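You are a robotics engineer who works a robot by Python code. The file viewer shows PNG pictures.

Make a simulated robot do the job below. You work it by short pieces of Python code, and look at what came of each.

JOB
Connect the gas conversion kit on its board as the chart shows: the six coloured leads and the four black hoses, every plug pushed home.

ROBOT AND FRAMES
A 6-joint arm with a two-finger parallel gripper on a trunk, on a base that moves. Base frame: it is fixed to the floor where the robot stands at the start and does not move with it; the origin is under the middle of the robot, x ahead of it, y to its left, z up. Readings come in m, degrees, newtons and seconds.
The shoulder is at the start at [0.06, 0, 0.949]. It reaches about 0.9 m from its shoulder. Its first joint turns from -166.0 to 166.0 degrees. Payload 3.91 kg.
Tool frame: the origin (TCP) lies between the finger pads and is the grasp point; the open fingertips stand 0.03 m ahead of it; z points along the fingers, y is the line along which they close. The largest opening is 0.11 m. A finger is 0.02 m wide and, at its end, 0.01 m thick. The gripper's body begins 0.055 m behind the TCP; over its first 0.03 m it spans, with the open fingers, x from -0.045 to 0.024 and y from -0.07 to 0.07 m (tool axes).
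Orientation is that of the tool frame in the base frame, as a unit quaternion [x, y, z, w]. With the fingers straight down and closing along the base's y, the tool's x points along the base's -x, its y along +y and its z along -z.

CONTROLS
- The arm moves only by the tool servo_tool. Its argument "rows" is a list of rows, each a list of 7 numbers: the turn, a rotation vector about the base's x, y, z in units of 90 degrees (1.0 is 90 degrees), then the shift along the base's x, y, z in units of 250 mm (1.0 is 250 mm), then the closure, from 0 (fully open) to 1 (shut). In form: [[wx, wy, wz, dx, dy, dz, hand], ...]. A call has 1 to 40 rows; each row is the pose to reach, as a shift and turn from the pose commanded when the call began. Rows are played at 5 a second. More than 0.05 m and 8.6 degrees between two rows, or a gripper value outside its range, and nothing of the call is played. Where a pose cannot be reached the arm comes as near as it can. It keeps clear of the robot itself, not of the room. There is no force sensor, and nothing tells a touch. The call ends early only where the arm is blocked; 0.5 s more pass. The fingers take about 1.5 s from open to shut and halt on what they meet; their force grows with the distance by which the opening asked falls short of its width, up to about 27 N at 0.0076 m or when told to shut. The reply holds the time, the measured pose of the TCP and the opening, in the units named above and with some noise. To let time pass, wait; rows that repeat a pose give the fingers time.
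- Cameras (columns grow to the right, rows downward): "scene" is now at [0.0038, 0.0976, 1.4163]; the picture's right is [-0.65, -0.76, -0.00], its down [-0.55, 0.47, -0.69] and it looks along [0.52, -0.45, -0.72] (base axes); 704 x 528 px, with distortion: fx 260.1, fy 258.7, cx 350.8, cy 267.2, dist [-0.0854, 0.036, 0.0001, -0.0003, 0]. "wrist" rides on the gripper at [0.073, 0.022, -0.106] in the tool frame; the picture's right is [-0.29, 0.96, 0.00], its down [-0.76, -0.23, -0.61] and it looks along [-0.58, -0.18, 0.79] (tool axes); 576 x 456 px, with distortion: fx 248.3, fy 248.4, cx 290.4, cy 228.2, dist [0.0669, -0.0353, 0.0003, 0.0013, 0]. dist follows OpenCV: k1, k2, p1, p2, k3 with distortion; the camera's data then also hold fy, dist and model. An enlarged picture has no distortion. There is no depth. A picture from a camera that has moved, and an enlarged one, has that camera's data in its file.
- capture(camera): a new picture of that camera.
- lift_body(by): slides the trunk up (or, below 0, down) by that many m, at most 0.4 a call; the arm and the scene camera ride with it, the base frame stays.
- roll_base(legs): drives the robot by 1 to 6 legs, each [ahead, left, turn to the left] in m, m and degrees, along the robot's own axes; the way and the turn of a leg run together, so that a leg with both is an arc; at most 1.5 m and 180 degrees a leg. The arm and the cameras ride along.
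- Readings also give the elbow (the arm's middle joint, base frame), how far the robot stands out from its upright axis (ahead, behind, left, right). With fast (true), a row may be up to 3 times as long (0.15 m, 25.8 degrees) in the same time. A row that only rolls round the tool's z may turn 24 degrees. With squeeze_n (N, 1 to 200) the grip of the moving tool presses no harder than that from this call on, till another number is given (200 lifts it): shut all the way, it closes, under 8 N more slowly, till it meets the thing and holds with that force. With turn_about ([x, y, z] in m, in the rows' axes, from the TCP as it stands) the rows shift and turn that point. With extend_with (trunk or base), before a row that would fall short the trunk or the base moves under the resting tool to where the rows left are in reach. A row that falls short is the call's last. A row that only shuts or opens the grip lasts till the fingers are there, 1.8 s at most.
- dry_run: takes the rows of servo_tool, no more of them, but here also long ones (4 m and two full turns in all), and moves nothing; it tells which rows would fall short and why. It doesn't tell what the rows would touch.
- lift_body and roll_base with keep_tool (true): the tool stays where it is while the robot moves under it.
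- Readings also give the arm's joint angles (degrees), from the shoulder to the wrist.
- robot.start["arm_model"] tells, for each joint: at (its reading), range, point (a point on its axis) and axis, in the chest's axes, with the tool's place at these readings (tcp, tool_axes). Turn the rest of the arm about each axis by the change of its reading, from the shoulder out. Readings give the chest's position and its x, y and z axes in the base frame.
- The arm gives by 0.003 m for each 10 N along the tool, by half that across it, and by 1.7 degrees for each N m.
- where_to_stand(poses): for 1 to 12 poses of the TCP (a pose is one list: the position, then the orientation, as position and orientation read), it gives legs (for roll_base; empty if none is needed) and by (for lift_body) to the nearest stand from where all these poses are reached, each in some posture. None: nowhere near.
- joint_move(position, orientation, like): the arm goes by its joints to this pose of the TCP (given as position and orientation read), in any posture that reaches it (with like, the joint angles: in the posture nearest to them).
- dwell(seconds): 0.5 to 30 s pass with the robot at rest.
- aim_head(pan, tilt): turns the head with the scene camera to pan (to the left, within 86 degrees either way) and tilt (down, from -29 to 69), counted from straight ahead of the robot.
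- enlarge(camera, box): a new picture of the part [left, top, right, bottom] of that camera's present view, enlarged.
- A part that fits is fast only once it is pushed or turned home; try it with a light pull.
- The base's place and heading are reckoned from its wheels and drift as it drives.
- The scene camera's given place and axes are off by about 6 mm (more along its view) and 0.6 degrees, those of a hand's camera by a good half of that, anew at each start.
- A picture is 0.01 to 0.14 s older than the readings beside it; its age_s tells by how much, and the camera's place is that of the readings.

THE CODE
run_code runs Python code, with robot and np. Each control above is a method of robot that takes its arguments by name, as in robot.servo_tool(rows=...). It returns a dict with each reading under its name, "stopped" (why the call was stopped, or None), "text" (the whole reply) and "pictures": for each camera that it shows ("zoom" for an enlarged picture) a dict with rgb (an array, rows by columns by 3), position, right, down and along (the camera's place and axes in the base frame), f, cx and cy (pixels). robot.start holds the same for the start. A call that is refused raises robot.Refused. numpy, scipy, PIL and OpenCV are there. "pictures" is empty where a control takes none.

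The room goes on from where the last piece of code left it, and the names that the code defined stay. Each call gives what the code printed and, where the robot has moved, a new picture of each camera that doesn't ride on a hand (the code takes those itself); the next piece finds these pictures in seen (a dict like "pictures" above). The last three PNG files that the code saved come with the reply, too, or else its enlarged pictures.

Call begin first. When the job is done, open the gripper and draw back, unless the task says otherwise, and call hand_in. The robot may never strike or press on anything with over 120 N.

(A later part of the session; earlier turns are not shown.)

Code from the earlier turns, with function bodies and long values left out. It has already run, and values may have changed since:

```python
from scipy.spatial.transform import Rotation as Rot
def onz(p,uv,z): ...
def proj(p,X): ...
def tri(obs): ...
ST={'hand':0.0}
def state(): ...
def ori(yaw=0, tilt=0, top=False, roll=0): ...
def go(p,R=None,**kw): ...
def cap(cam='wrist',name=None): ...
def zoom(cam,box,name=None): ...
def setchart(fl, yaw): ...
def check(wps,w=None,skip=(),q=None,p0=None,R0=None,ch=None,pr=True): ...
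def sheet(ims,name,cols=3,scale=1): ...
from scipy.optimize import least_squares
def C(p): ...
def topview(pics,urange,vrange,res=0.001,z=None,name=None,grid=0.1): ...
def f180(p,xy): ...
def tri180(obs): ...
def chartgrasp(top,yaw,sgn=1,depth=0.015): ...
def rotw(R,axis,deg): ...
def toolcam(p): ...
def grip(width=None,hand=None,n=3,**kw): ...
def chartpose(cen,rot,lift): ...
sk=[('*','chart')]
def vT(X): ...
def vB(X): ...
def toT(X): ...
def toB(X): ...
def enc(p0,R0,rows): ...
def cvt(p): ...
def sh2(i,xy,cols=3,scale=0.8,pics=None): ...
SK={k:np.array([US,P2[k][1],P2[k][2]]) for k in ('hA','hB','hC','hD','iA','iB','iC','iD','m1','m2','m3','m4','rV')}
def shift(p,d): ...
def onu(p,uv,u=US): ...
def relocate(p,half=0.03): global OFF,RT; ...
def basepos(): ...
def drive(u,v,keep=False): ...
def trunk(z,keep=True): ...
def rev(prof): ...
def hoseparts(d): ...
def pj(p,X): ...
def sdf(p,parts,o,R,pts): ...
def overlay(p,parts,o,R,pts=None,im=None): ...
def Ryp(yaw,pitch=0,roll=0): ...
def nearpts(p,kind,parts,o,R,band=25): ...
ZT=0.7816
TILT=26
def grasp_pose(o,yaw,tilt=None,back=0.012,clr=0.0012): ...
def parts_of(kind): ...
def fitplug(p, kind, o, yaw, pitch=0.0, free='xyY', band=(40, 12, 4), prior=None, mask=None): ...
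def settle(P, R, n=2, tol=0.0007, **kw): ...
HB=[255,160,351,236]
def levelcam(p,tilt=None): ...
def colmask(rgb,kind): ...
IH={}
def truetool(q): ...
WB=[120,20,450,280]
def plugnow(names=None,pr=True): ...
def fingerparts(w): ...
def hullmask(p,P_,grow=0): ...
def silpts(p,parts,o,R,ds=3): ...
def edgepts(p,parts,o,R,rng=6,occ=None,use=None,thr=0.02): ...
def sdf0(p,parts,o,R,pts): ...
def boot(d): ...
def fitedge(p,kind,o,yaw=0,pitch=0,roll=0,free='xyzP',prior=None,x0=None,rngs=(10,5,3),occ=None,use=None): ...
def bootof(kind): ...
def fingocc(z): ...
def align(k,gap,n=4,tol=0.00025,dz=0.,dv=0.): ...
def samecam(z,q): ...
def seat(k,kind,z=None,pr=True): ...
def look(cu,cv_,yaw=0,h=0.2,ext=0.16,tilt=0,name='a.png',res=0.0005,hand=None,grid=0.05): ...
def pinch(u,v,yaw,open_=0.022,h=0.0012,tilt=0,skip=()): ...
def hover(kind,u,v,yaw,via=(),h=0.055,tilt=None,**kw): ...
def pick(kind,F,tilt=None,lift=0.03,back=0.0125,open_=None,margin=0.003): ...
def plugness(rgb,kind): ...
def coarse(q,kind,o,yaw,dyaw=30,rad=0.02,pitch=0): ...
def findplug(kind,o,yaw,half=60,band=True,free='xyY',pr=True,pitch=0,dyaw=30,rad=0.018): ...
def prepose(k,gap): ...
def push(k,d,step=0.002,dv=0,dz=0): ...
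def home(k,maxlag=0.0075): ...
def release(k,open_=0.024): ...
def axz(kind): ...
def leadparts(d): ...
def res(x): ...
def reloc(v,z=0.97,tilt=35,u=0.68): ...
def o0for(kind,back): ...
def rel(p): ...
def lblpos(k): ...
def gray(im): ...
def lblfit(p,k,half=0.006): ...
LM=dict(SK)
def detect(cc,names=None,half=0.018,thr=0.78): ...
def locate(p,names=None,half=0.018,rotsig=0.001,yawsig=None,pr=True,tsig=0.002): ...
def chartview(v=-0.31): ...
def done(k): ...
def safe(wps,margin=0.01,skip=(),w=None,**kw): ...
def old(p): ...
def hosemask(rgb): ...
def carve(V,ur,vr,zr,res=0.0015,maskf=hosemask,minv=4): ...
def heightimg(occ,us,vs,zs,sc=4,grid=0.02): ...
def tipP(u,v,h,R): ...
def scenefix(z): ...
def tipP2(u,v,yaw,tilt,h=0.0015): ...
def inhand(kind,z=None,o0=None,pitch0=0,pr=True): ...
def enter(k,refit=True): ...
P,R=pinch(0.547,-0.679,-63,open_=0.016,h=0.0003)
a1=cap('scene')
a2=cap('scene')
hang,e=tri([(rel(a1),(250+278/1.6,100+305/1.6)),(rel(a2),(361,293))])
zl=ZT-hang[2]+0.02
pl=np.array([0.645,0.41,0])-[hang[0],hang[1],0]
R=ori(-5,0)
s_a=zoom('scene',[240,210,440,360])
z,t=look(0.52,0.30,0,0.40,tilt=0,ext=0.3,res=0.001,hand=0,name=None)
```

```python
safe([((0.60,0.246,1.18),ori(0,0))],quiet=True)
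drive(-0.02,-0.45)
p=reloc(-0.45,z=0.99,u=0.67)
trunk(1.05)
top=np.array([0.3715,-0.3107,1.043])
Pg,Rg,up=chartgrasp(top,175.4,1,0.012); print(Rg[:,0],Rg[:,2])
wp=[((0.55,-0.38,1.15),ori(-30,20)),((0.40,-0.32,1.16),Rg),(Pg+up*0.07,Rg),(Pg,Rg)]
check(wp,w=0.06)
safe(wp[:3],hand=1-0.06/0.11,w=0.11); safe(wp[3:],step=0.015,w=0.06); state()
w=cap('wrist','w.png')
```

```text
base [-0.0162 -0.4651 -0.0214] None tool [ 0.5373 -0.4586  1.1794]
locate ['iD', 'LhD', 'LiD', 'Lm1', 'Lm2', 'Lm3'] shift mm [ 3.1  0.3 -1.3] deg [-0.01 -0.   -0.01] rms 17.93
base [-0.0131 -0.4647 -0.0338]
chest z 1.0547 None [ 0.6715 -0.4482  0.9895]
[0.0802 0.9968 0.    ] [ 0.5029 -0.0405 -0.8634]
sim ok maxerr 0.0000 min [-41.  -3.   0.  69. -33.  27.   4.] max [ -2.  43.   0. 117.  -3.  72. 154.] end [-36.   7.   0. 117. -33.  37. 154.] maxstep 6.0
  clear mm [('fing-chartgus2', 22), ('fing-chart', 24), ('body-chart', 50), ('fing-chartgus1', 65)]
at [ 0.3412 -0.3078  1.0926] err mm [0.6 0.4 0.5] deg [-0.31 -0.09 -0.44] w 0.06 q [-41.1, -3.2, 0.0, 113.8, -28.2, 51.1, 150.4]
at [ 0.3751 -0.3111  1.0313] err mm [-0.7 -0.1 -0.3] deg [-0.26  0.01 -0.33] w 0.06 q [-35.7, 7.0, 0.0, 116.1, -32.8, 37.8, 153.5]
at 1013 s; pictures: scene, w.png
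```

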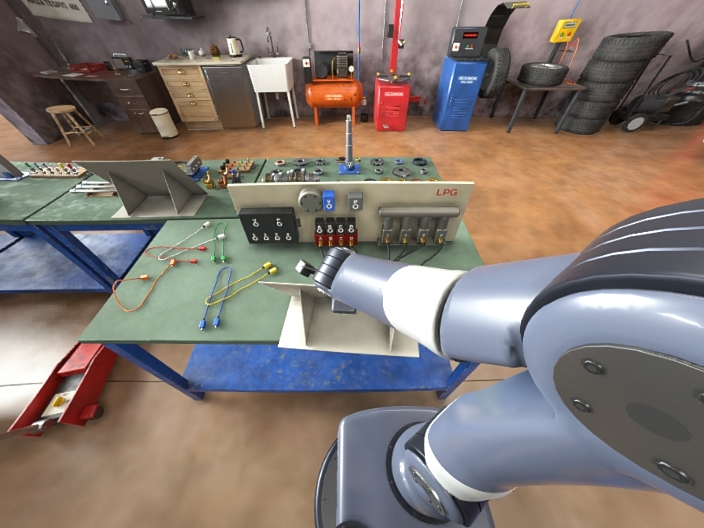

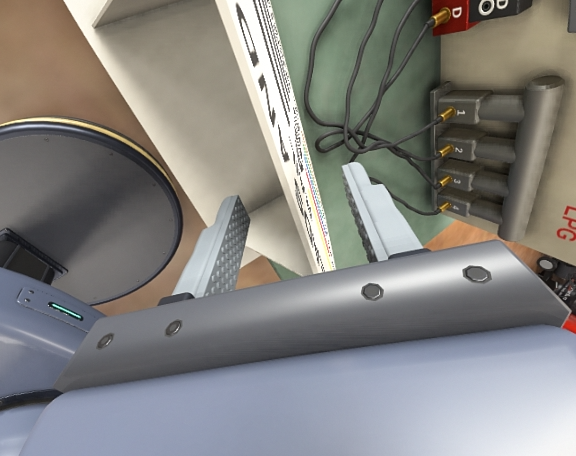

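```python
_locate0=locate
def locate(p,names=None,half=0.018,rotsig=0.001,yawsig=None,pr=True,tsig=0.002):
    cc=C(p); det=detect(cc,names,half)
    def mk(x):
        q=dict(cc); q['position']=cc['position']+x[:3]; Rr=Rot.from_rotvec(x[3:]).as_matrix()
        for k in('right','down','along'): q[k]=Rr@cc[k]
        return q
    sig=np.array([rotsig,rotsig,yawsig or rotsig]); ts=0.01 if yawsig else tsig
    while det:
        def res(x):
            q=mk(x); return np.r_[np.concatenate([(proj(q,LM[k])-uv)/(0.7 if k[0]=='L' else 0.4) for k,uv,sc,Y in det]),x[3:]/sig,x[:3]/ts]
        s=least_squares(res,np.zeros(6),x_scale=0.001,loss='cauchy',f_scale=3)
        e=np.linalg.norm(s.fun[:2*len(det)].reshape(-1,2),axis=1)
        if e.max()<4 or len(det)==1: break
        det.pop(int(e.argmax()))
    if not det: 
        print('no landmarks'); ST['nl']=0; return cc,np.zeros(6)
    ST['nl']=len(det)
    if pr: print('locate',[d[0] for d in det],'shift mm',np.round(s.x[:3]*1000,1),'deg',np.round(np.degrees(s.x[3:]),2),'rms %.2f'%(np.sqrt(np.mean(s.fun[:2*len(det)]**2))))
    return mk(s.x),s.x
E=onz(toolcam(w),np.array([(234,0),(322,272),(218,0),(310,274)],float),-0.011); print(E)
yoff=E[:,1].mean()
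go(ST['pc']+Rg[:,1]*yoff,hand=0.85,quiet=True); grip(0.016,n=2); grip(hand=1.0,n=4); state(); print(ST['w'])
Pc0,Rc0=ST['pc'].copy(),ST['Rc'].copy(); fc0=np.array([0.525,-0.323,ZT])
def cp(front,rot,lift):
    Rz=Rot.from_euler('z',rot,degrees=True).as_matrix(); return (np.array([front[0],front[1],ZT+lift])+Rz@(Pc0-fc0),Rz@Rc0)
wp=[cp((0.52,-0.323),0,0.02),cp((0.515,-0.48),4.6,0.02),cp((0.52,-0.645),4.6,0.02),cp((0.562,-0.645),4.6,0.02)]
check(wp,skip=sk); safe(wp,skip=sk,step=0.012); w=cap('wrist','w.png')
```

```text
[[ 0.0817  0.0076 -0.011 ]
 [-0.0266  0.0075 -0.011 ]
 [ 0.0829  0.0036 -0.011 ]
 [-0.0264  0.0012 -0.011 ]]
0.0027
sim ok maxerr 0.0000 min [-35.  -5.   0. 107. -32.  32.  32.] max [ 39.  11.   0. 123.  29.  41. 152.] end [ 34.  11.   0. 107.  27.  39.  38.] maxstep 9.0
  clear mm [('fing-table', 231), ('body-table', 287), ('wrist-table', 329), ('fing-man', 335)]
at [ 0.416  -0.6451  1.052 ] err mm [-0.6 -0.  -2.1] deg [-0.1   0.03 -0.17] w 0.0027 q [34.1, 11.1, 0.0, 107.5, 26.8, 38.5, 38.4]
at 1024 s; pictures: scene, w.png
```

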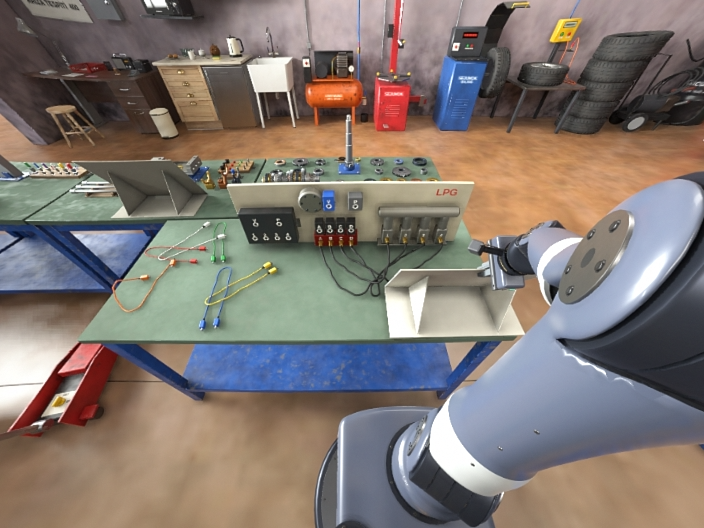

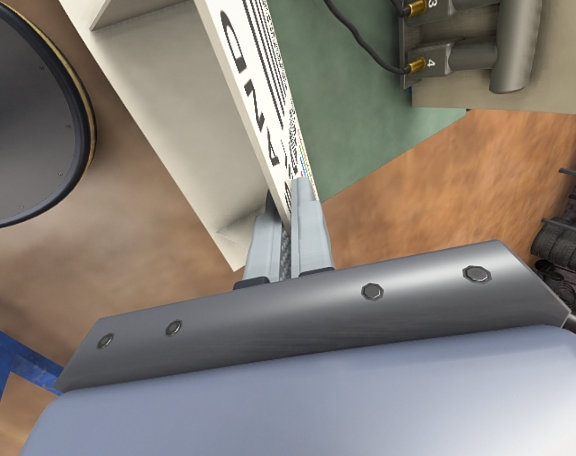

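```python
safe([cp((0.564,-0.64),4.6,0.006)],skip=sk,step=0.008,quiet=True); safe([cp((0.564,-0.64),4.6,0.0015)],skip=sk,step=0.002)
grip(0.05,n=4); state()
P1,R1=ST['pc'].copy(),ST['Rc'].copy(); CHPARK=(P1,R1)
setchart((0.564,-0.849),180)
safe([(P1-R1[:,2]*0.075,R1)],step=0.02,quiet=True)
safe([((0.48,-0.60,1.17),ori(-60,20)),((0.56,-0.5,1.15),ori(0,10))],quiet=True,hand=0,w=0.11)
s_a=zoom('scene',[330,190,560,362])
drive(0.04,0.05)
p=reloc(0.0)
safe([((0.55,0.12,1.0),ori(90,5))],quiet=True)
z,t=look(0.45,0.13,170,0.16,ext=0.1,res=0.0004,name=None,grid=0.02)
sheet([s_a['rgb'],t],'a.png',2)
```

```text
at [ 0.416  -0.6406  1.0349] err mm [-2.6 -0.6 -0.7] deg [-0.26  0.   -0.22] w 0.0027 q [33.2, 12.5, 0.0, 109.4, 28.4, 35.1, 36.9]
base [0.0385 0.052  0.2662] None tool [0.6153 0.0208 1.1495]
locate ['c1', 'c2', 'c3', 'c4', 'cV', 'cP', 'Lc1', 'Lc2', 'Lc3', 'Lc4', 'LcV', 'LcP'] shift mm [-1.7 -1.5 -0.5] deg [ 0.02  0.   -0.22] rms 0.16
base [0.037  0.0524 0.042 ]
at [0.4486 0.1293 0.9412] err mm [-1.4 -0.7 -0.4] deg [-0.14  0.33 -0.24] w 0.1098 q [-12.1, 25.3, 0.0, 106.8, 0.0, 48.1, -157.8]
at 1045 s; pictures: scene, a.png
```

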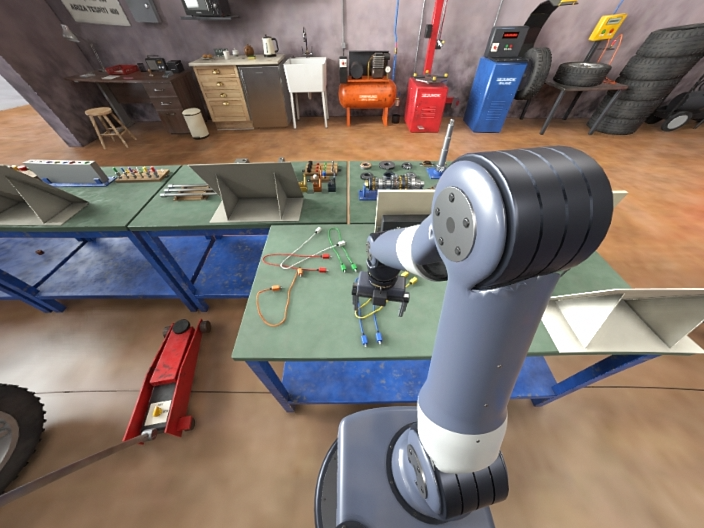

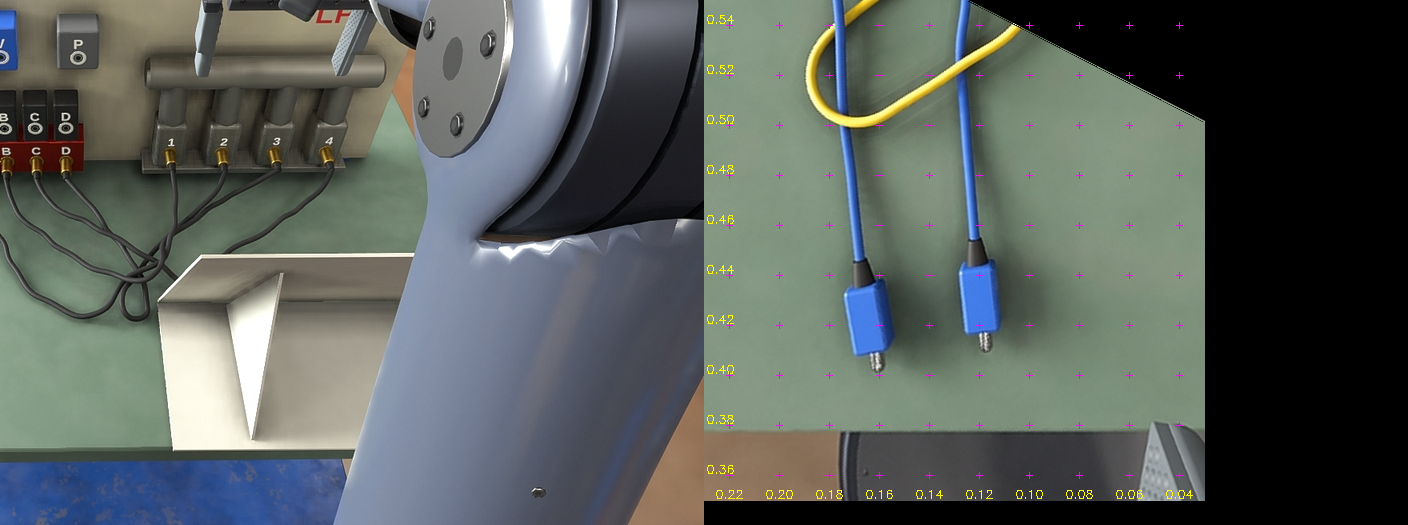

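```python
safe([((0.55,0.1,1.05),ori(80,5))],quiet=True)
safe([((0.60,0.05,1.08),ori(0,10))],quiet=True)
drive(0.04,-0.07); p=reloc(-0.03)
F=hover('blue',0.408,0.1615,187,via=[((0.55,0.12,1.0),ori(90,10))])
Fp=findplug('blue',F['o'],F['yaw'],free='xyzYP',band=False)
w=cap('wrist'); sheet([F['im'],w['rgb']],'a.png',2)
```

```text
base [ 0.042 -0.069  0.242] None tool [ 0.6024 -0.0725  1.0797]
locate ['iA', 'c1', 'c2', 'c3', 'c4', 'cV', 'cP', 'LhA', 'LiA', 'Lc1', 'Lc2', 'Lc3', 'Lc4', 'LcV', 'LcP'] shift mm [-0.4  0.1 -1.7] deg [-0.04 -0.   -0.05] rms 0.31
base [ 0.0415 -0.0683  0.1873]
plug [0.4111 0.1622 0.7872] yaw 189.8 pitch 0.0 roll 0.0 n 155 med 0.06 score 0.68
plug [0.4112 0.1622 0.7873] yaw 189.8 pitch -0.3 roll 0.0 n 156 med 0.05 score 0.68
at 1061 s; pictures: scene, a.png
```

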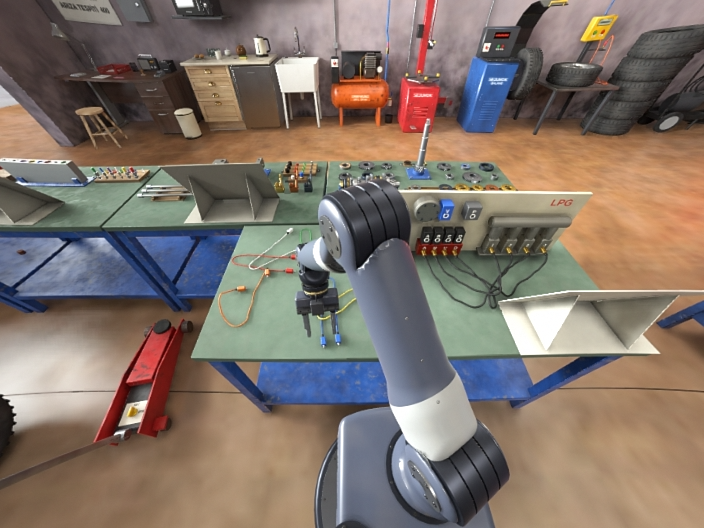

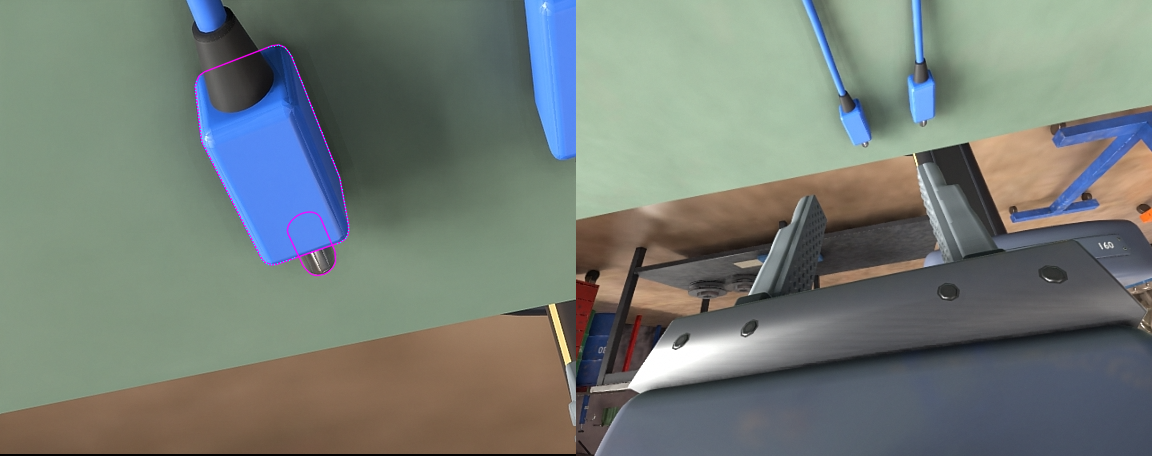

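```python
def pickl(kind,F,**kw):
    F2,oN=pick(kind,F,back=0.014,**kw); IH['o0']=o0for(kind,0.014); return inhand(kind)
Fa=pickl('blue',F,lift=0.012)
R=ST['Rc'].copy(); P=ST['pc'].copy(); ims=[]
for d in [(-0.08,0.01,0.0),(-0.17,0.03,0.0),(-0.19,0.04,0.06)]:
    safe([(P+d,R)],step=0.012,margin=0.003,quiet=True); ims.append(zoom('scene',[230,250,430,400])['rgb'])
sheet([Fa['im']]+ims,'a.png',2,0.75)
```

```text
plug [0.4114 0.1617 0.7872] yaw 189.7 pitch 0.0 roll 0.0 n 190 med 0.23 score 0.60
picked w 0.013 err [-0.4 -0.   1.1] q [-30.6, 58.1, 0.0, 80.5, 9.8, 66.5, -164.8]
in hand [ 27.6  -0.8 -27.5] pitch -0.3 yaw -0.1 n 121 med 0.43 tip [ 37.1  -0.8 -27.5]
at 1077 s; pictures: scene, a.png
```

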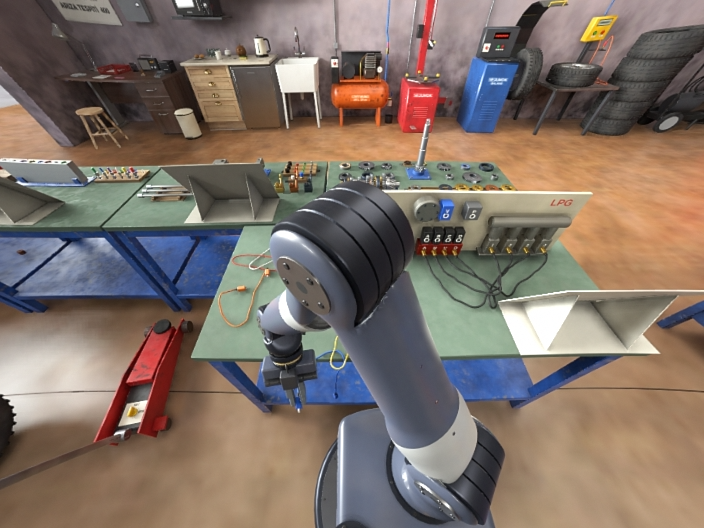

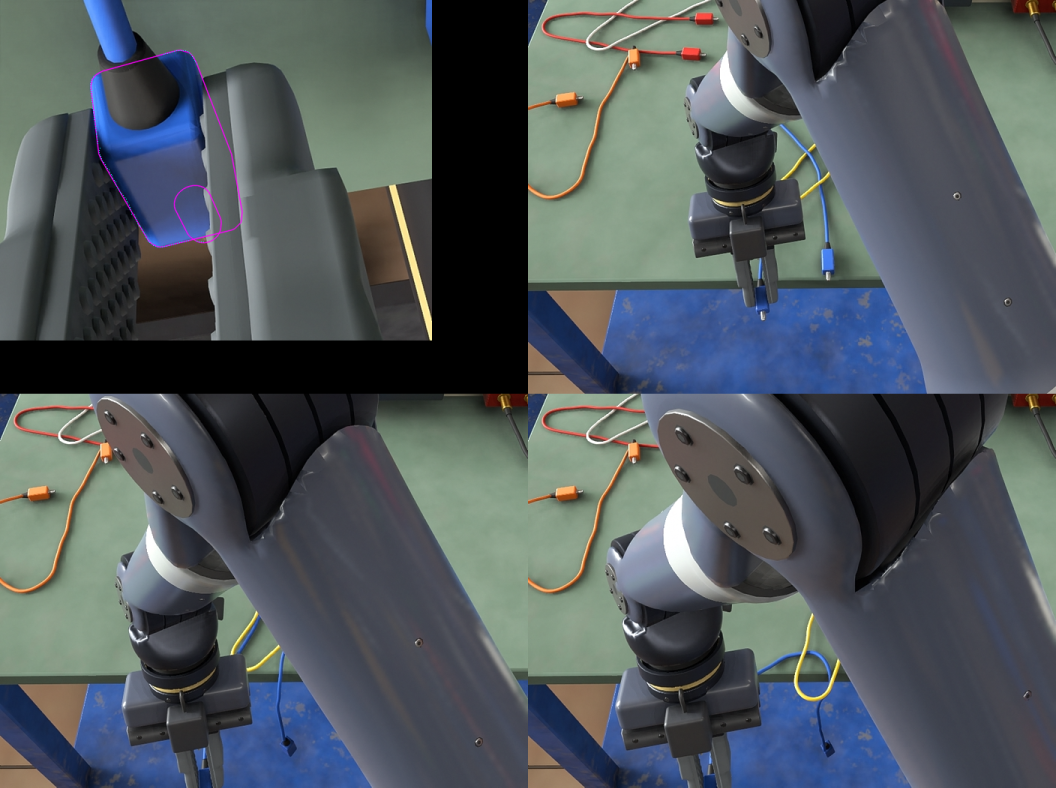

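```python
state(); w=cap('wrist'); z=zoom('scene',[290,310,390,410]); sheet([w['rgb'],z['rgb']],'a.png',2)
print(ST['p'])
```

```text
[0.2467 0.2065 0.8876]
at 1082 s; pictures: scene, a.png
```

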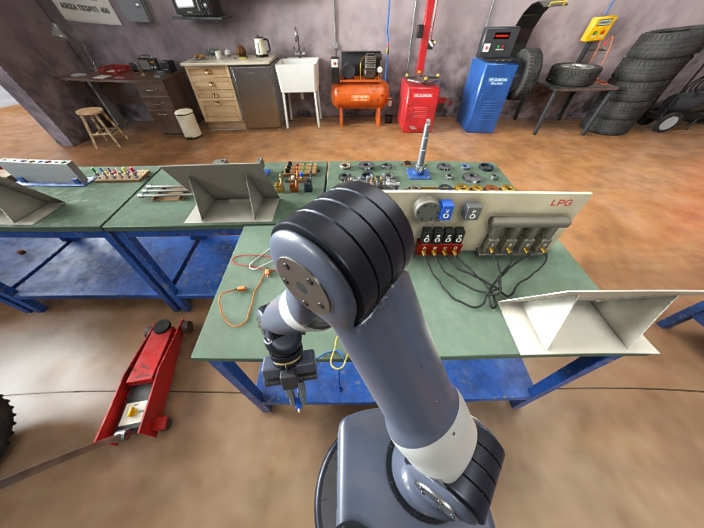

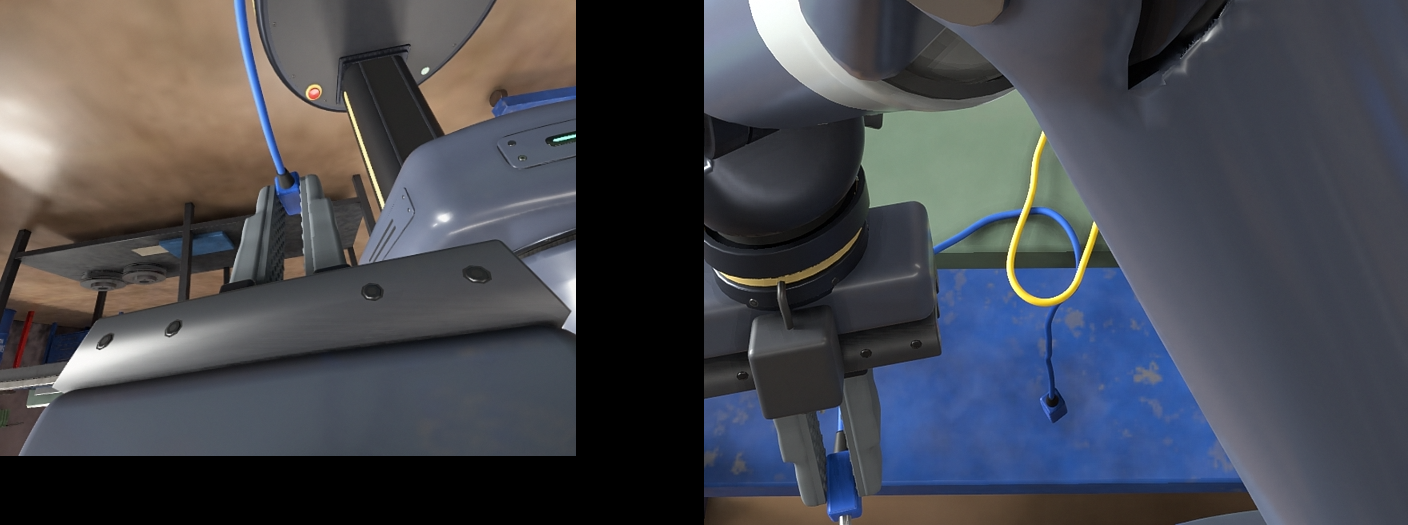

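```python
ims=[]
safe([((0.24,0.23,0.83),R),((0.225,0.27,0.81),R),((0.22,0.32,0.85),R)],step=0.01,margin=0.003,quiet=True); robot.dwell(seconds=2); ims.append(zoom('scene',[210,280,410,430])['rgb'])
sheet(ims,'a.png',1,0.9)
```

```text
at 1091 s; pictures: scene, a.png
```

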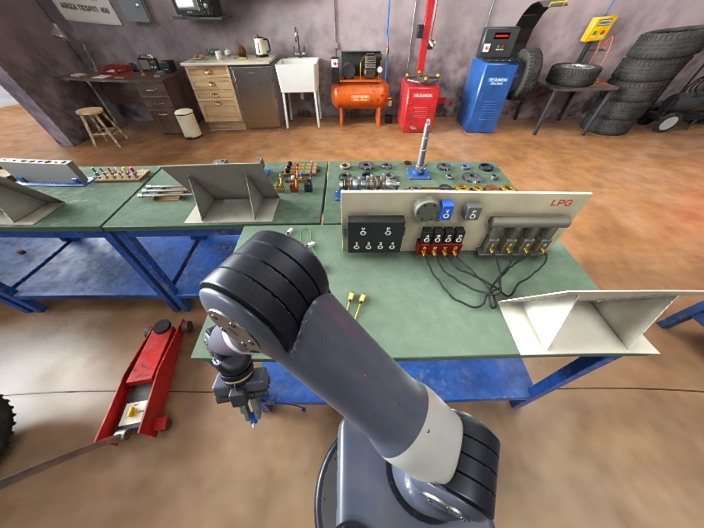

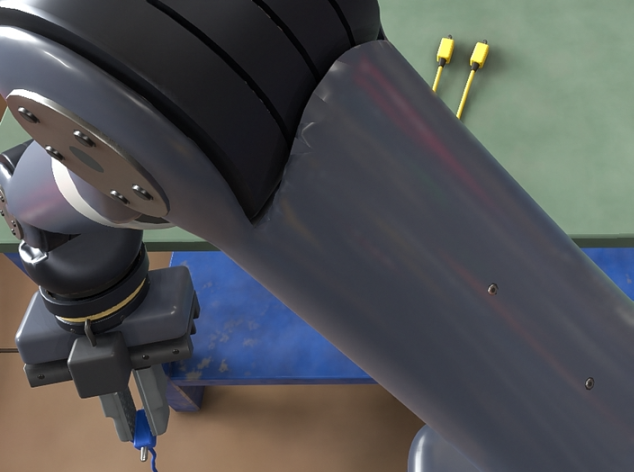

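```python
robot.dwell(seconds=6)
wp=[((0.23,0.33,1.05),ori(180,TILT)),((0.26,0.36,1.2),ori(140,TILT)),((0.30,0.38,1.36),ori(90,TILT))]
check(wp)
safe(wp[:1],step=0.02,quiet=True); trunk(1.13); safe(wp[1:],step=0.015,astep=4,quiet=True); robot.dwell(seconds=2); a1=cap('scene')
safe([((0.50,0.33,1.37),ori(40,TILT)),((0.64,0.15,1.37),ori(0,TILT))],step=0.012,astep=4,quiet=True); robot.dwell(seconds=5); state(); a2=cap('scene')
Fb=inhand('blue')
sheet([a1['rgb'][100:460,100:500],Fb['im']],'a.png',2,1)
```

```text
sim ok maxerr 0.0000 min [ -63.   18.    0.   39.   12.   58. -143.] max [-58.  50.   0.  90.  26.  97. -25.] end [-61.  21.   0.  39.  12.  97. -25.] maxstep 4.0
  clear mm [('cam-table', 125), ('body-table', 159), ('fing-table', 162), ('wrist-table', 178)]
chest z 1.1287 None [0.2292 0.3291 1.0507]
in hand [ 27.7  -0.6 -27.6] pitch 0.5 yaw 0.4 n 120 med 0.38 tip [ 37.2  -0.6 -27.5]
at 1132 s; pictures: scene, a.png
```

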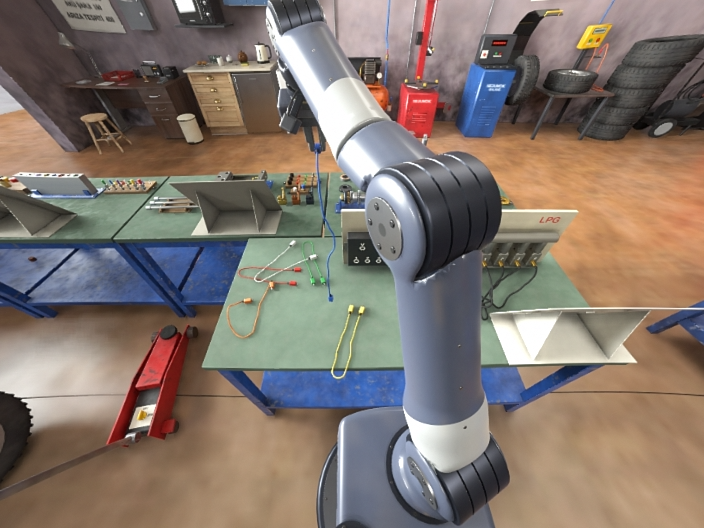

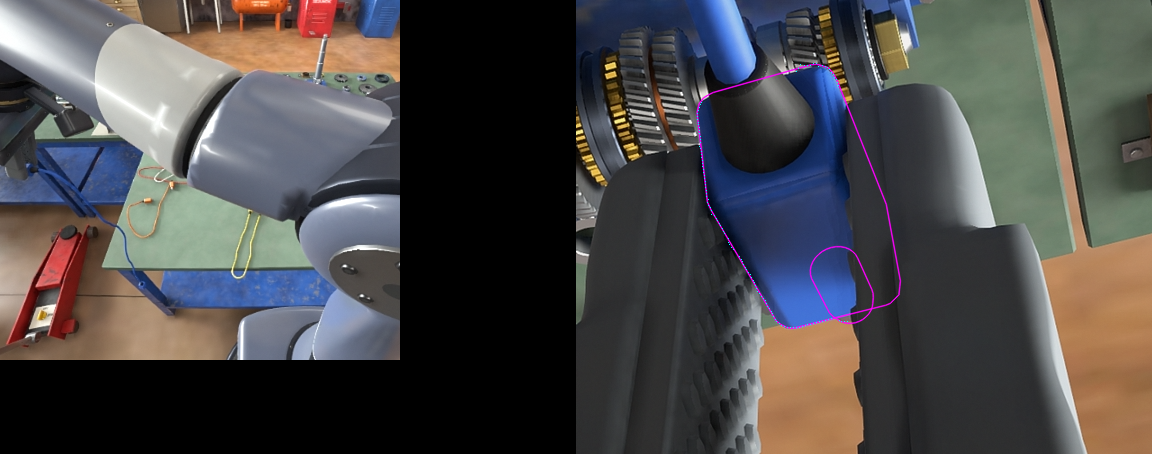

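```python
def layleft(v_land,v_to,z_to,u=0.725):
    R=ori(0,TILT)
    safe([((u,v_land,1.34),R)],step=0.01,quiet=True); robot.dwell(seconds=3)
    d=v_to-v_land
    safe([((u,v_land,1.28),R),((u-0.005,v_land+0.12*d,1.21),R),((0.71,v_land+0.55*d,max(1.09,z_to+0.05)),R),((0.69,v_to,z_to),R)],step=0.014,quiet=True); state()
layleft(0.05,-0.2815,0.97)
s_a=zoom('scene',[300,200,500,350]); trunk(1.08)
p=zoom('wrist',WB); locate(p)
sheet([s_a['rgb'],p['rgb']],'a.png',2,0.9)
```

```text
chest z 1.0832 None [ 0.6886 -0.2815  0.9715]
locate ['iA', 'iB', 'LhA', 'LhB', 'LhC', 'LhD', 'LiA', 'LiB', 'Lm1'] shift mm [ 0.1 -0.2 -0.3] deg [ 0.02  0.01 -0.01] rms 0.23
at 1154 s; pictures: scene, a.png
```

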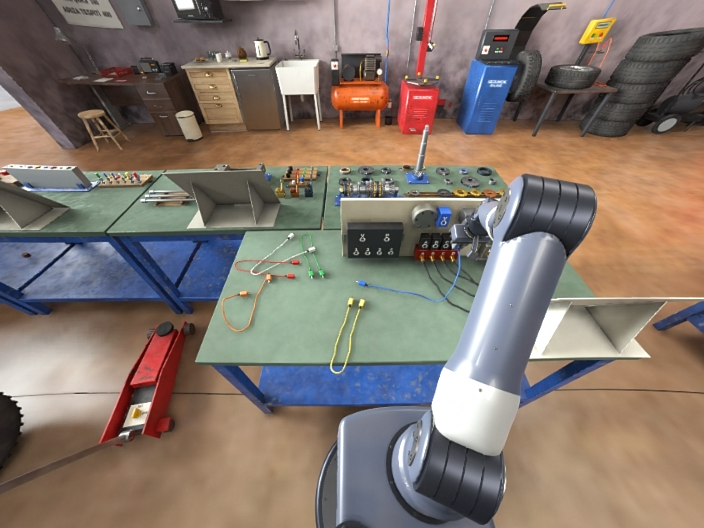

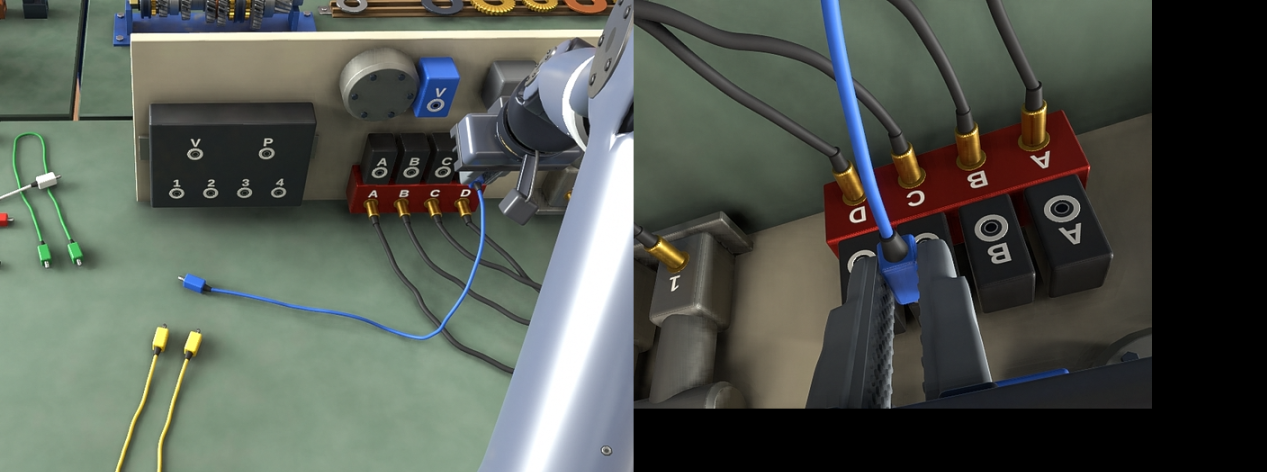

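```python
enter('iC'); home('iC',maxlag=0.007)
zb=zoom('wrist',HB); sheet([IH['F']['im'],ST['za']['rgb'],zb['rgb']],'a.png',3,0.8)
```

```text
in hand [ 27.2  -0.7 -27.3] pitch -0.2 yaw 0.1 n 123 med 0.23 tip [ 36.7  -0.7 -27.3]
locate ['iA', 'iB', 'LhA', 'LhB', 'LiA', 'LiB'] shift mm [ 0.  -1.3 -0.2] deg [-0.  0. -0.] rms 0.24
 tip err mm [-13.32  -1.43  -1.47] axis deg [ 0.12 -0.2 ] cmd-read [0.6 0.3 1.8]
 tip err mm [0.51 0.69 0.72] axis deg [ 0.13 -0.21] cmd-read [ 0.2 -0.8  0.6]
 tip err mm [ 0.5  -0.42 -0.38] axis deg [ 0.09 -0.2 ] cmd-read [-0.5 -0.1  1.7]
  tip [-0.6 -0.4 -0.8] lag 1.1 ax [ 0.1 -0.2]
  tip [2.  0.  0.1] lag 1.5 ax [ 0.2 -0.3]
  tip [3.2 0.  0.2] lag 3.3 ax [ 0.1 -0.4]
  tip [4.4 0.  0.2] lag 5.1 ax [ 0.2 -0.8]
  tip [5.  0.  0.1] lag 6.0 ax [ 0.1 -0.9]
  tip [ 7.8 -0.   0.2] lag 4.7 ax [ 0.1 -0.7]
  tip [9.  0.1 0.1] lag 5.0 ax [ 0.1 -0.7]
  tip [9.1 0.1 0.1] lag 6.4 ax [ 0.1 -1. ]
at 1167 s; pictures: scene, a.png
```

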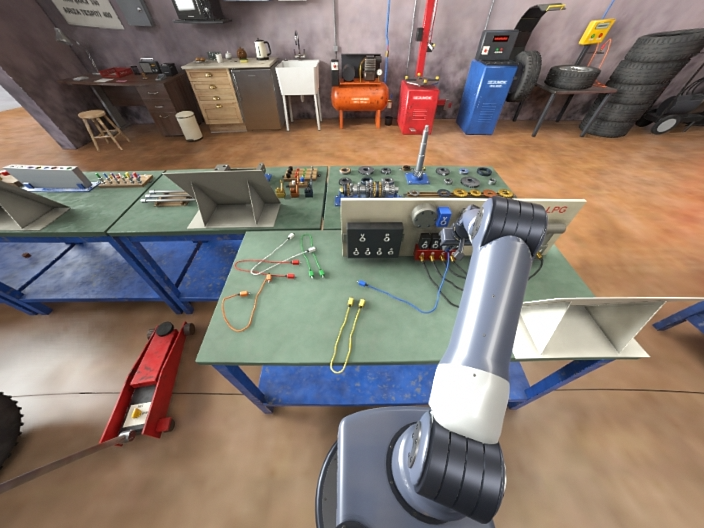

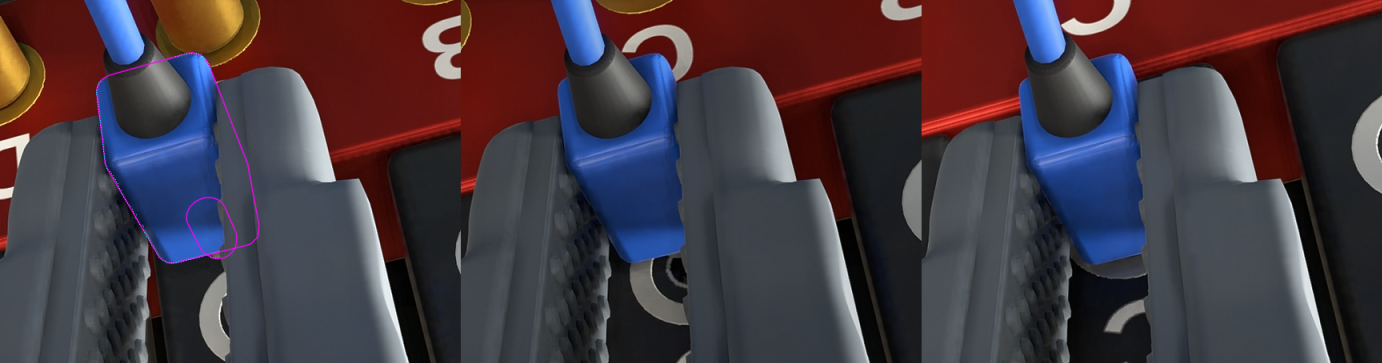

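```python
F=release('iC'); done('iC')
safe([((0.68,-0.15,1.04),ori(0,15))],quiet=True)
z,t=look(0.62,-0.04,0,0.27,ext=0.2,res=0.0008,hand=0,name=None)
sheet([F['im'],t],'a.png',2)
```

```text
tip [9.  0.  0.2] lag -0.9 ax [0.1 0. ]
seat iC offset mm [ 0.13 -0.07  0.03] n 154 med 0.35 roll -0.1
at [ 0.6189 -0.0397  1.0503] err mm [-1.1  0.3 -1.3] deg [-0.21 -0.15 -0.42] w 0.1101 q [-3.4, 38.6, 0.0, 69.1, -0.3, 72.1, 3.9]
at 1177 s; pictures: scene, a.png
```

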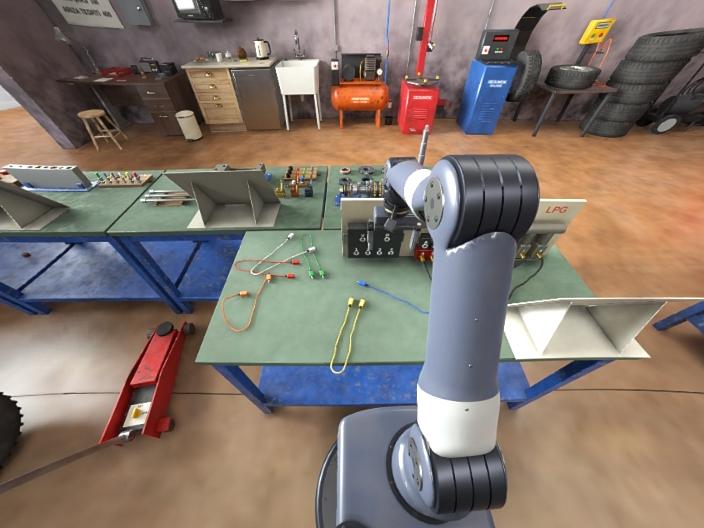

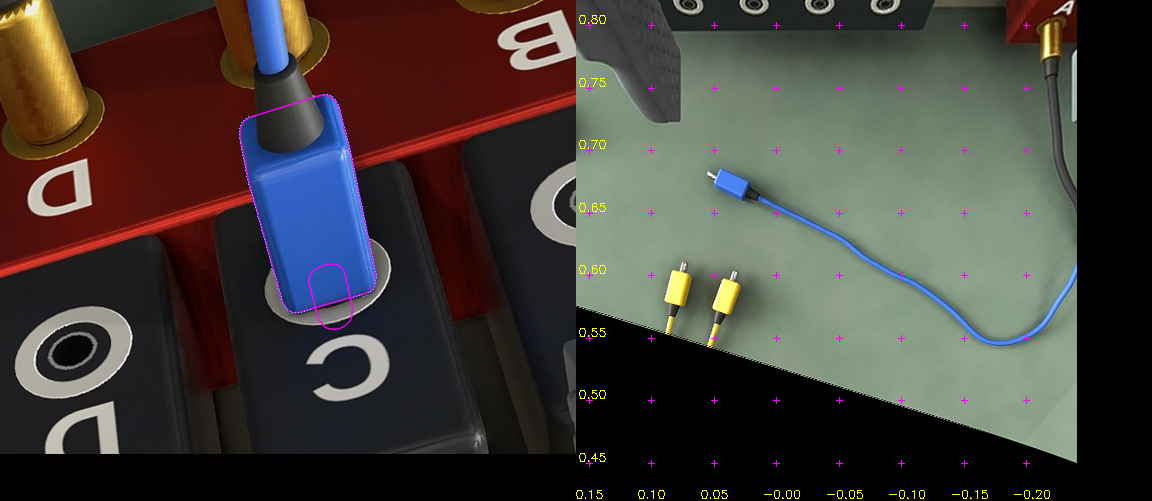

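```python
def second(kind,u,v,yaw,k,via=(),mid=None):
    F=hover(kind,u,v,yaw,via=via)
    if F['med']>0.8 or F['n']<80:
        sheet([F['im'],cap('wrist')['rgb']],'a.png',2); raise RuntimeError('poor fit')
    Fa=pickl(kind,F)
    P=ST['pc'].copy(); zt=SK[k][2]+0.027
    wp=mid if mid is not None else [((min(P[0],0.67),P[1],max(zt+0.03,0.90)),ori(F['yaw']*0.7,TILT))]
    safe(list(wp)+[((0.695,SK[k][1],zt+0.035),ori(0,TILT))],step=0.015,astep=6,quiet=True); state(); Fb=inhand(kind); w=cap('wrist')
    if Fb['med']>0.9:
        sheet([Fa['im'],Fb['im'],w['rgb']],'a.png',3,0.8); raise RuntimeError('poor in-hand fit')
    enter(k); home(k,maxlag=0.0078); zb=zoom('wrist',HB)
    if ST['depth']<IH['Lp']-0.002:
        sheet([Fa['im'],ST['za']['rgb'],zb['rgb']],'a.png',3,0.8); raise RuntimeError('not home')
    F=release(k); done(k)
    sheet([Fb['im'],w['rgb'][::-1,::-1],F['im']],'a.png',3,0.8)
second('blue',0.678,0.047,65,'c4')
```

```text
plug [0.6767 0.0466 0.7872] yaw 63.9 pitch 0.0 roll 0.0 n 153 med 0.16 score 0.63
plug [0.679  0.0471 0.7872] yaw 63.8 pitch 0.0 roll 0.0 n 186 med 0.08 score 0.48
picked w 0.013 err [-0.3 -0.7 -0.2] q [-1.2, 64.8, 0.0, 72.4, 39.7, 37.3, -93.5]
in hand [ 27.7  -0.9 -26.1] pitch 0.5 yaw -0.1 n 114 med 0.20 tip [ 37.2  -0.9 -26. ]
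in hand [ 27.4  -0.8 -26. ] pitch 0.7 yaw 0.2 n 117 med 0.30 tip [ 36.9  -0.7 -25.9]
in hand [ 27.   -0.7 -25.8] pitch -0.0 yaw 0.1 n 116 med 0.21 tip [ 36.5  -0.7 -25.8]
locate ['c3', 'LhA', 'Lc3'] shift mm [0.6 0.3 0.1] deg [ 0.01 -0.   -0.  ] rms 0.22
 tip err mm [-13.22   0.03  -1.57] axis deg [ 0.07 -0.13] cmd-read [0.6 0.2 1.6]
 tip err mm [ 0.44 -0.31  0.38] axis deg [ 0.11 -0.12] cmd-read [0.5 0.9 1.1]
  tip [ 0.3 -0.1  0.2] lag 0.2 ax [ 0.1 -0.1]
  tip [ 1.5 -0.1  0.2] lag 1.9 ax [ 0.2 -0.3]
  tip [ 2.8 -0.1  0.3] lag 3.6 ax [ 0.2 -0.3]
  tip [ 4.2 -0.1  0.3] lag 5.3 ax [ 0.2 -0.6]
  tip [ 4.7 -0.1  0.3] lag 6.2 ax [ 0.2 -0.7]
  tip [ 7.6 -0.1  0.3] lag 4.8 ax [ 0.3 -0.5]
  tip [ 8.9 -0.   0.2] lag 5.1 ax [ 0.2 -0.6]
  tip [ 8.9 -0.1  0.2] lag 6.5 ax [ 0.1 -0.8]
  tip [ 9.  -0.1  0.3] lag -1.0 ax [0.1 0.1]
seat c4 offset mm [ 0.08 -0.3   0.02] n 153 med 0.29 roll -0.0
at 1209 s; pictures: scene, a.png
```

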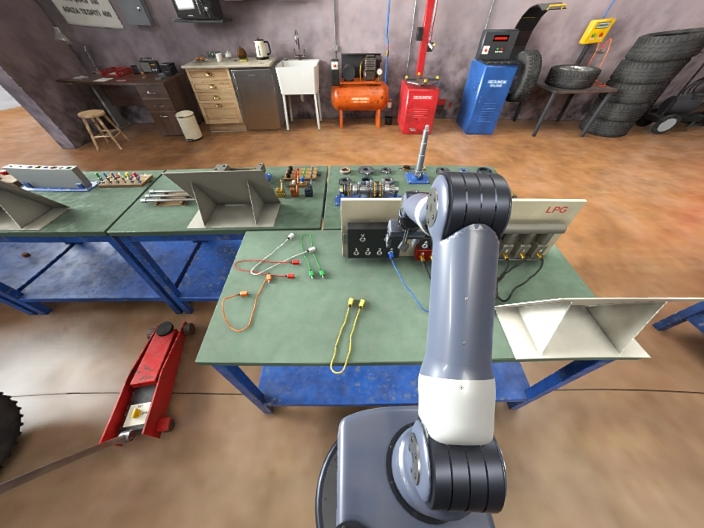

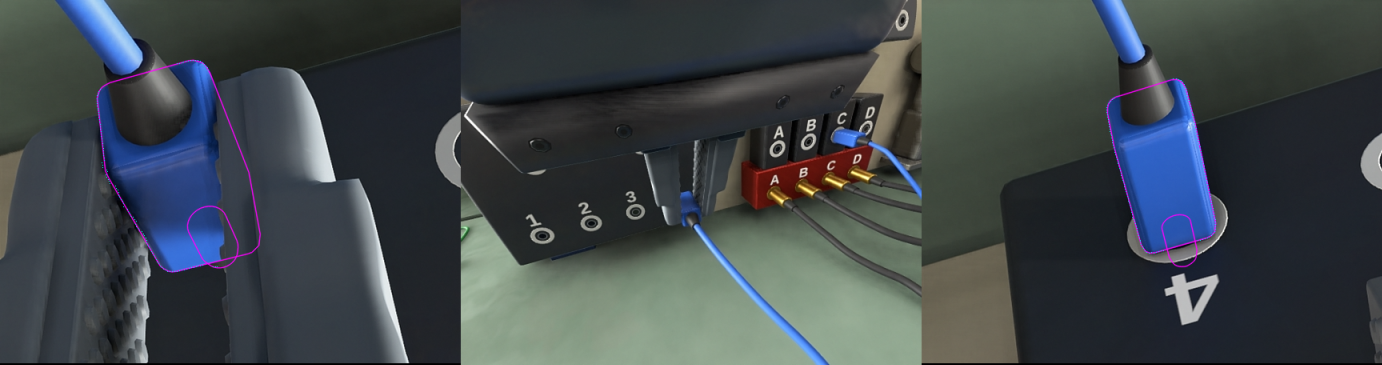

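```python
safe([((0.62,-0.07,1.08),ori(0,10))],quiet=True)
drive(0.06,0.30); p=reloc(0.07,u=0.69)
safe([((0.66,0.25,1.05),ori(0,5))],quiet=True)
z,t=look(0.66,0.37,0,0.27,ext=0.24,res=0.0006,name='a.png')
```

```text
base [0.0593 0.2958 0.2873] None tool [0.6387 0.2978 1.0798]
locate ['c1', 'c2', 'c3', 'cV', 'Lc1', 'Lc2', 'Lc3', 'Lc4', 'LcV'] shift mm [ 1.   0.2 -0.3] deg [0.   0.   0.03] rms 0.14
base [0.0603 0.2957 0.3163]
at [0.662  0.3728 1.0498] err mm [ 2.   2.8 -1.8] deg [-0.05 -0.36 -0.17] w 0.11 q [-7.5, 42.8, 0.0, 61.8, -0.1, 75.0, 8.1]
at 1220 s; pictures: scene, a.png
```

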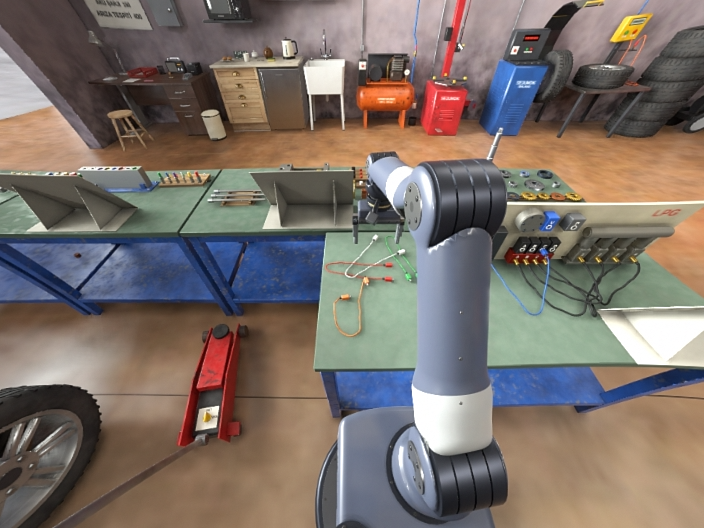

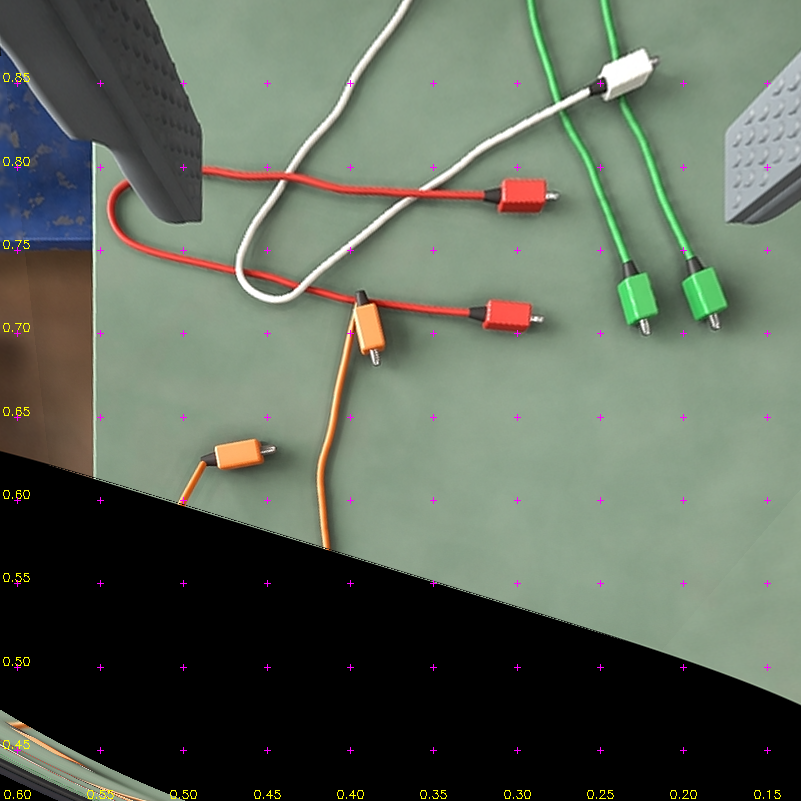

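```python
P,R=pinch(0.668,0.4065,-12,open_=0.014,h=0.0003)
safe([(P+[-0.01,-0.005,0.065],R),(P+[-0.025,-0.012,0.07],R)],step=0.012,margin=0.0,quiet=True); robot.dwell(seconds=1)
safe([(P+[-0.03,-0.014,0.04],R),(P+[-0.06,-0.014,0.015],R),(P+[-0.075,-0.012,0.002],R)],step=0.008,margin=0.0,quiet=True)
grip(0.018,n=3); go(ST['pc']+[0,0,0.07],step=0.02,quiet=True)
z,t=look(0.60,0.38,0,0.33,ext=0.24,res=0.0008,name='a.png',hand=0)
```

```text
at [0.6687 0.407  0.8692] err mm [ 0.7  0.5 -2.7] deg [-0.11 -0.12 -0.04] w 0.0136 q [-11.0, 59.4, 0.0, 65.8, 0.0, 54.6, 23.5]
settled err [ 1.6  1.5 -0.2] [ 0.    0.   -0.04]
pinched 0.0026 [1. 1. 0.]
at [0.6001 0.3816 1.1097] err mm [ 0.1  1.6 -1.9] deg [-0.09 -0.13 -0.03] w 0.1098 q [-9.6, 30.6, 0.0, 71.0, 0.0, 78.3, 10.0]
at 1238 s; pictures: scene, a.png
```

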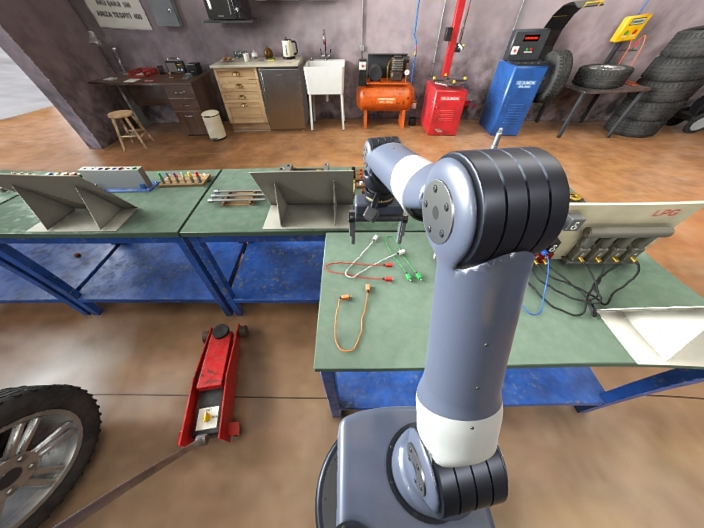

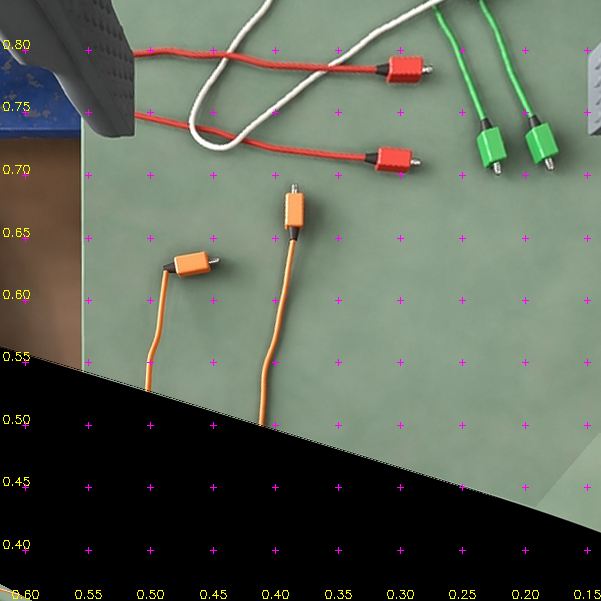

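```python
F=hover('red',0.783,0.283,-90,via=[((0.70,0.33,1.0),ori(-45,15))])
assert F['med']<0.8
Fa=pickl('red',F); ims=[Fa['im']]
for P_,y in [((0.73,0.31,0.92),-90),((0.66,0.32,1.0),-85),((0.62,0.32,1.10),-70)]:
    safe([(P_,ori(y,TILT))],step=0.012,quiet=True); ims.append(zoom('scene',[300,215,460,335])['rgb'])
sheet(ims,'a.png',2,0.7)
```

```text
plug [0.781  0.2842 0.7872] yaw -90.6 pitch 0.0 roll 0.0 n 153 med 0.16 score 0.66
plug [0.7814 0.2851 0.7872] yaw -90.7 pitch 0.0 roll 0.0 n 187 med 0.25 score 0.60
picked w 0.0132 err [-0.5  0.  -2.4] q [-8.6, 85.8, 0.0, 23.8, -26.4, 76.7, 107.3]
in hand [ 27.5  -0.8 -26.5] pitch 0.3 yaw 0.4 n 121 med 0.31 tip [ 37.   -0.7 -26.4]
at 1257 s; pictures: scene, a.png
```

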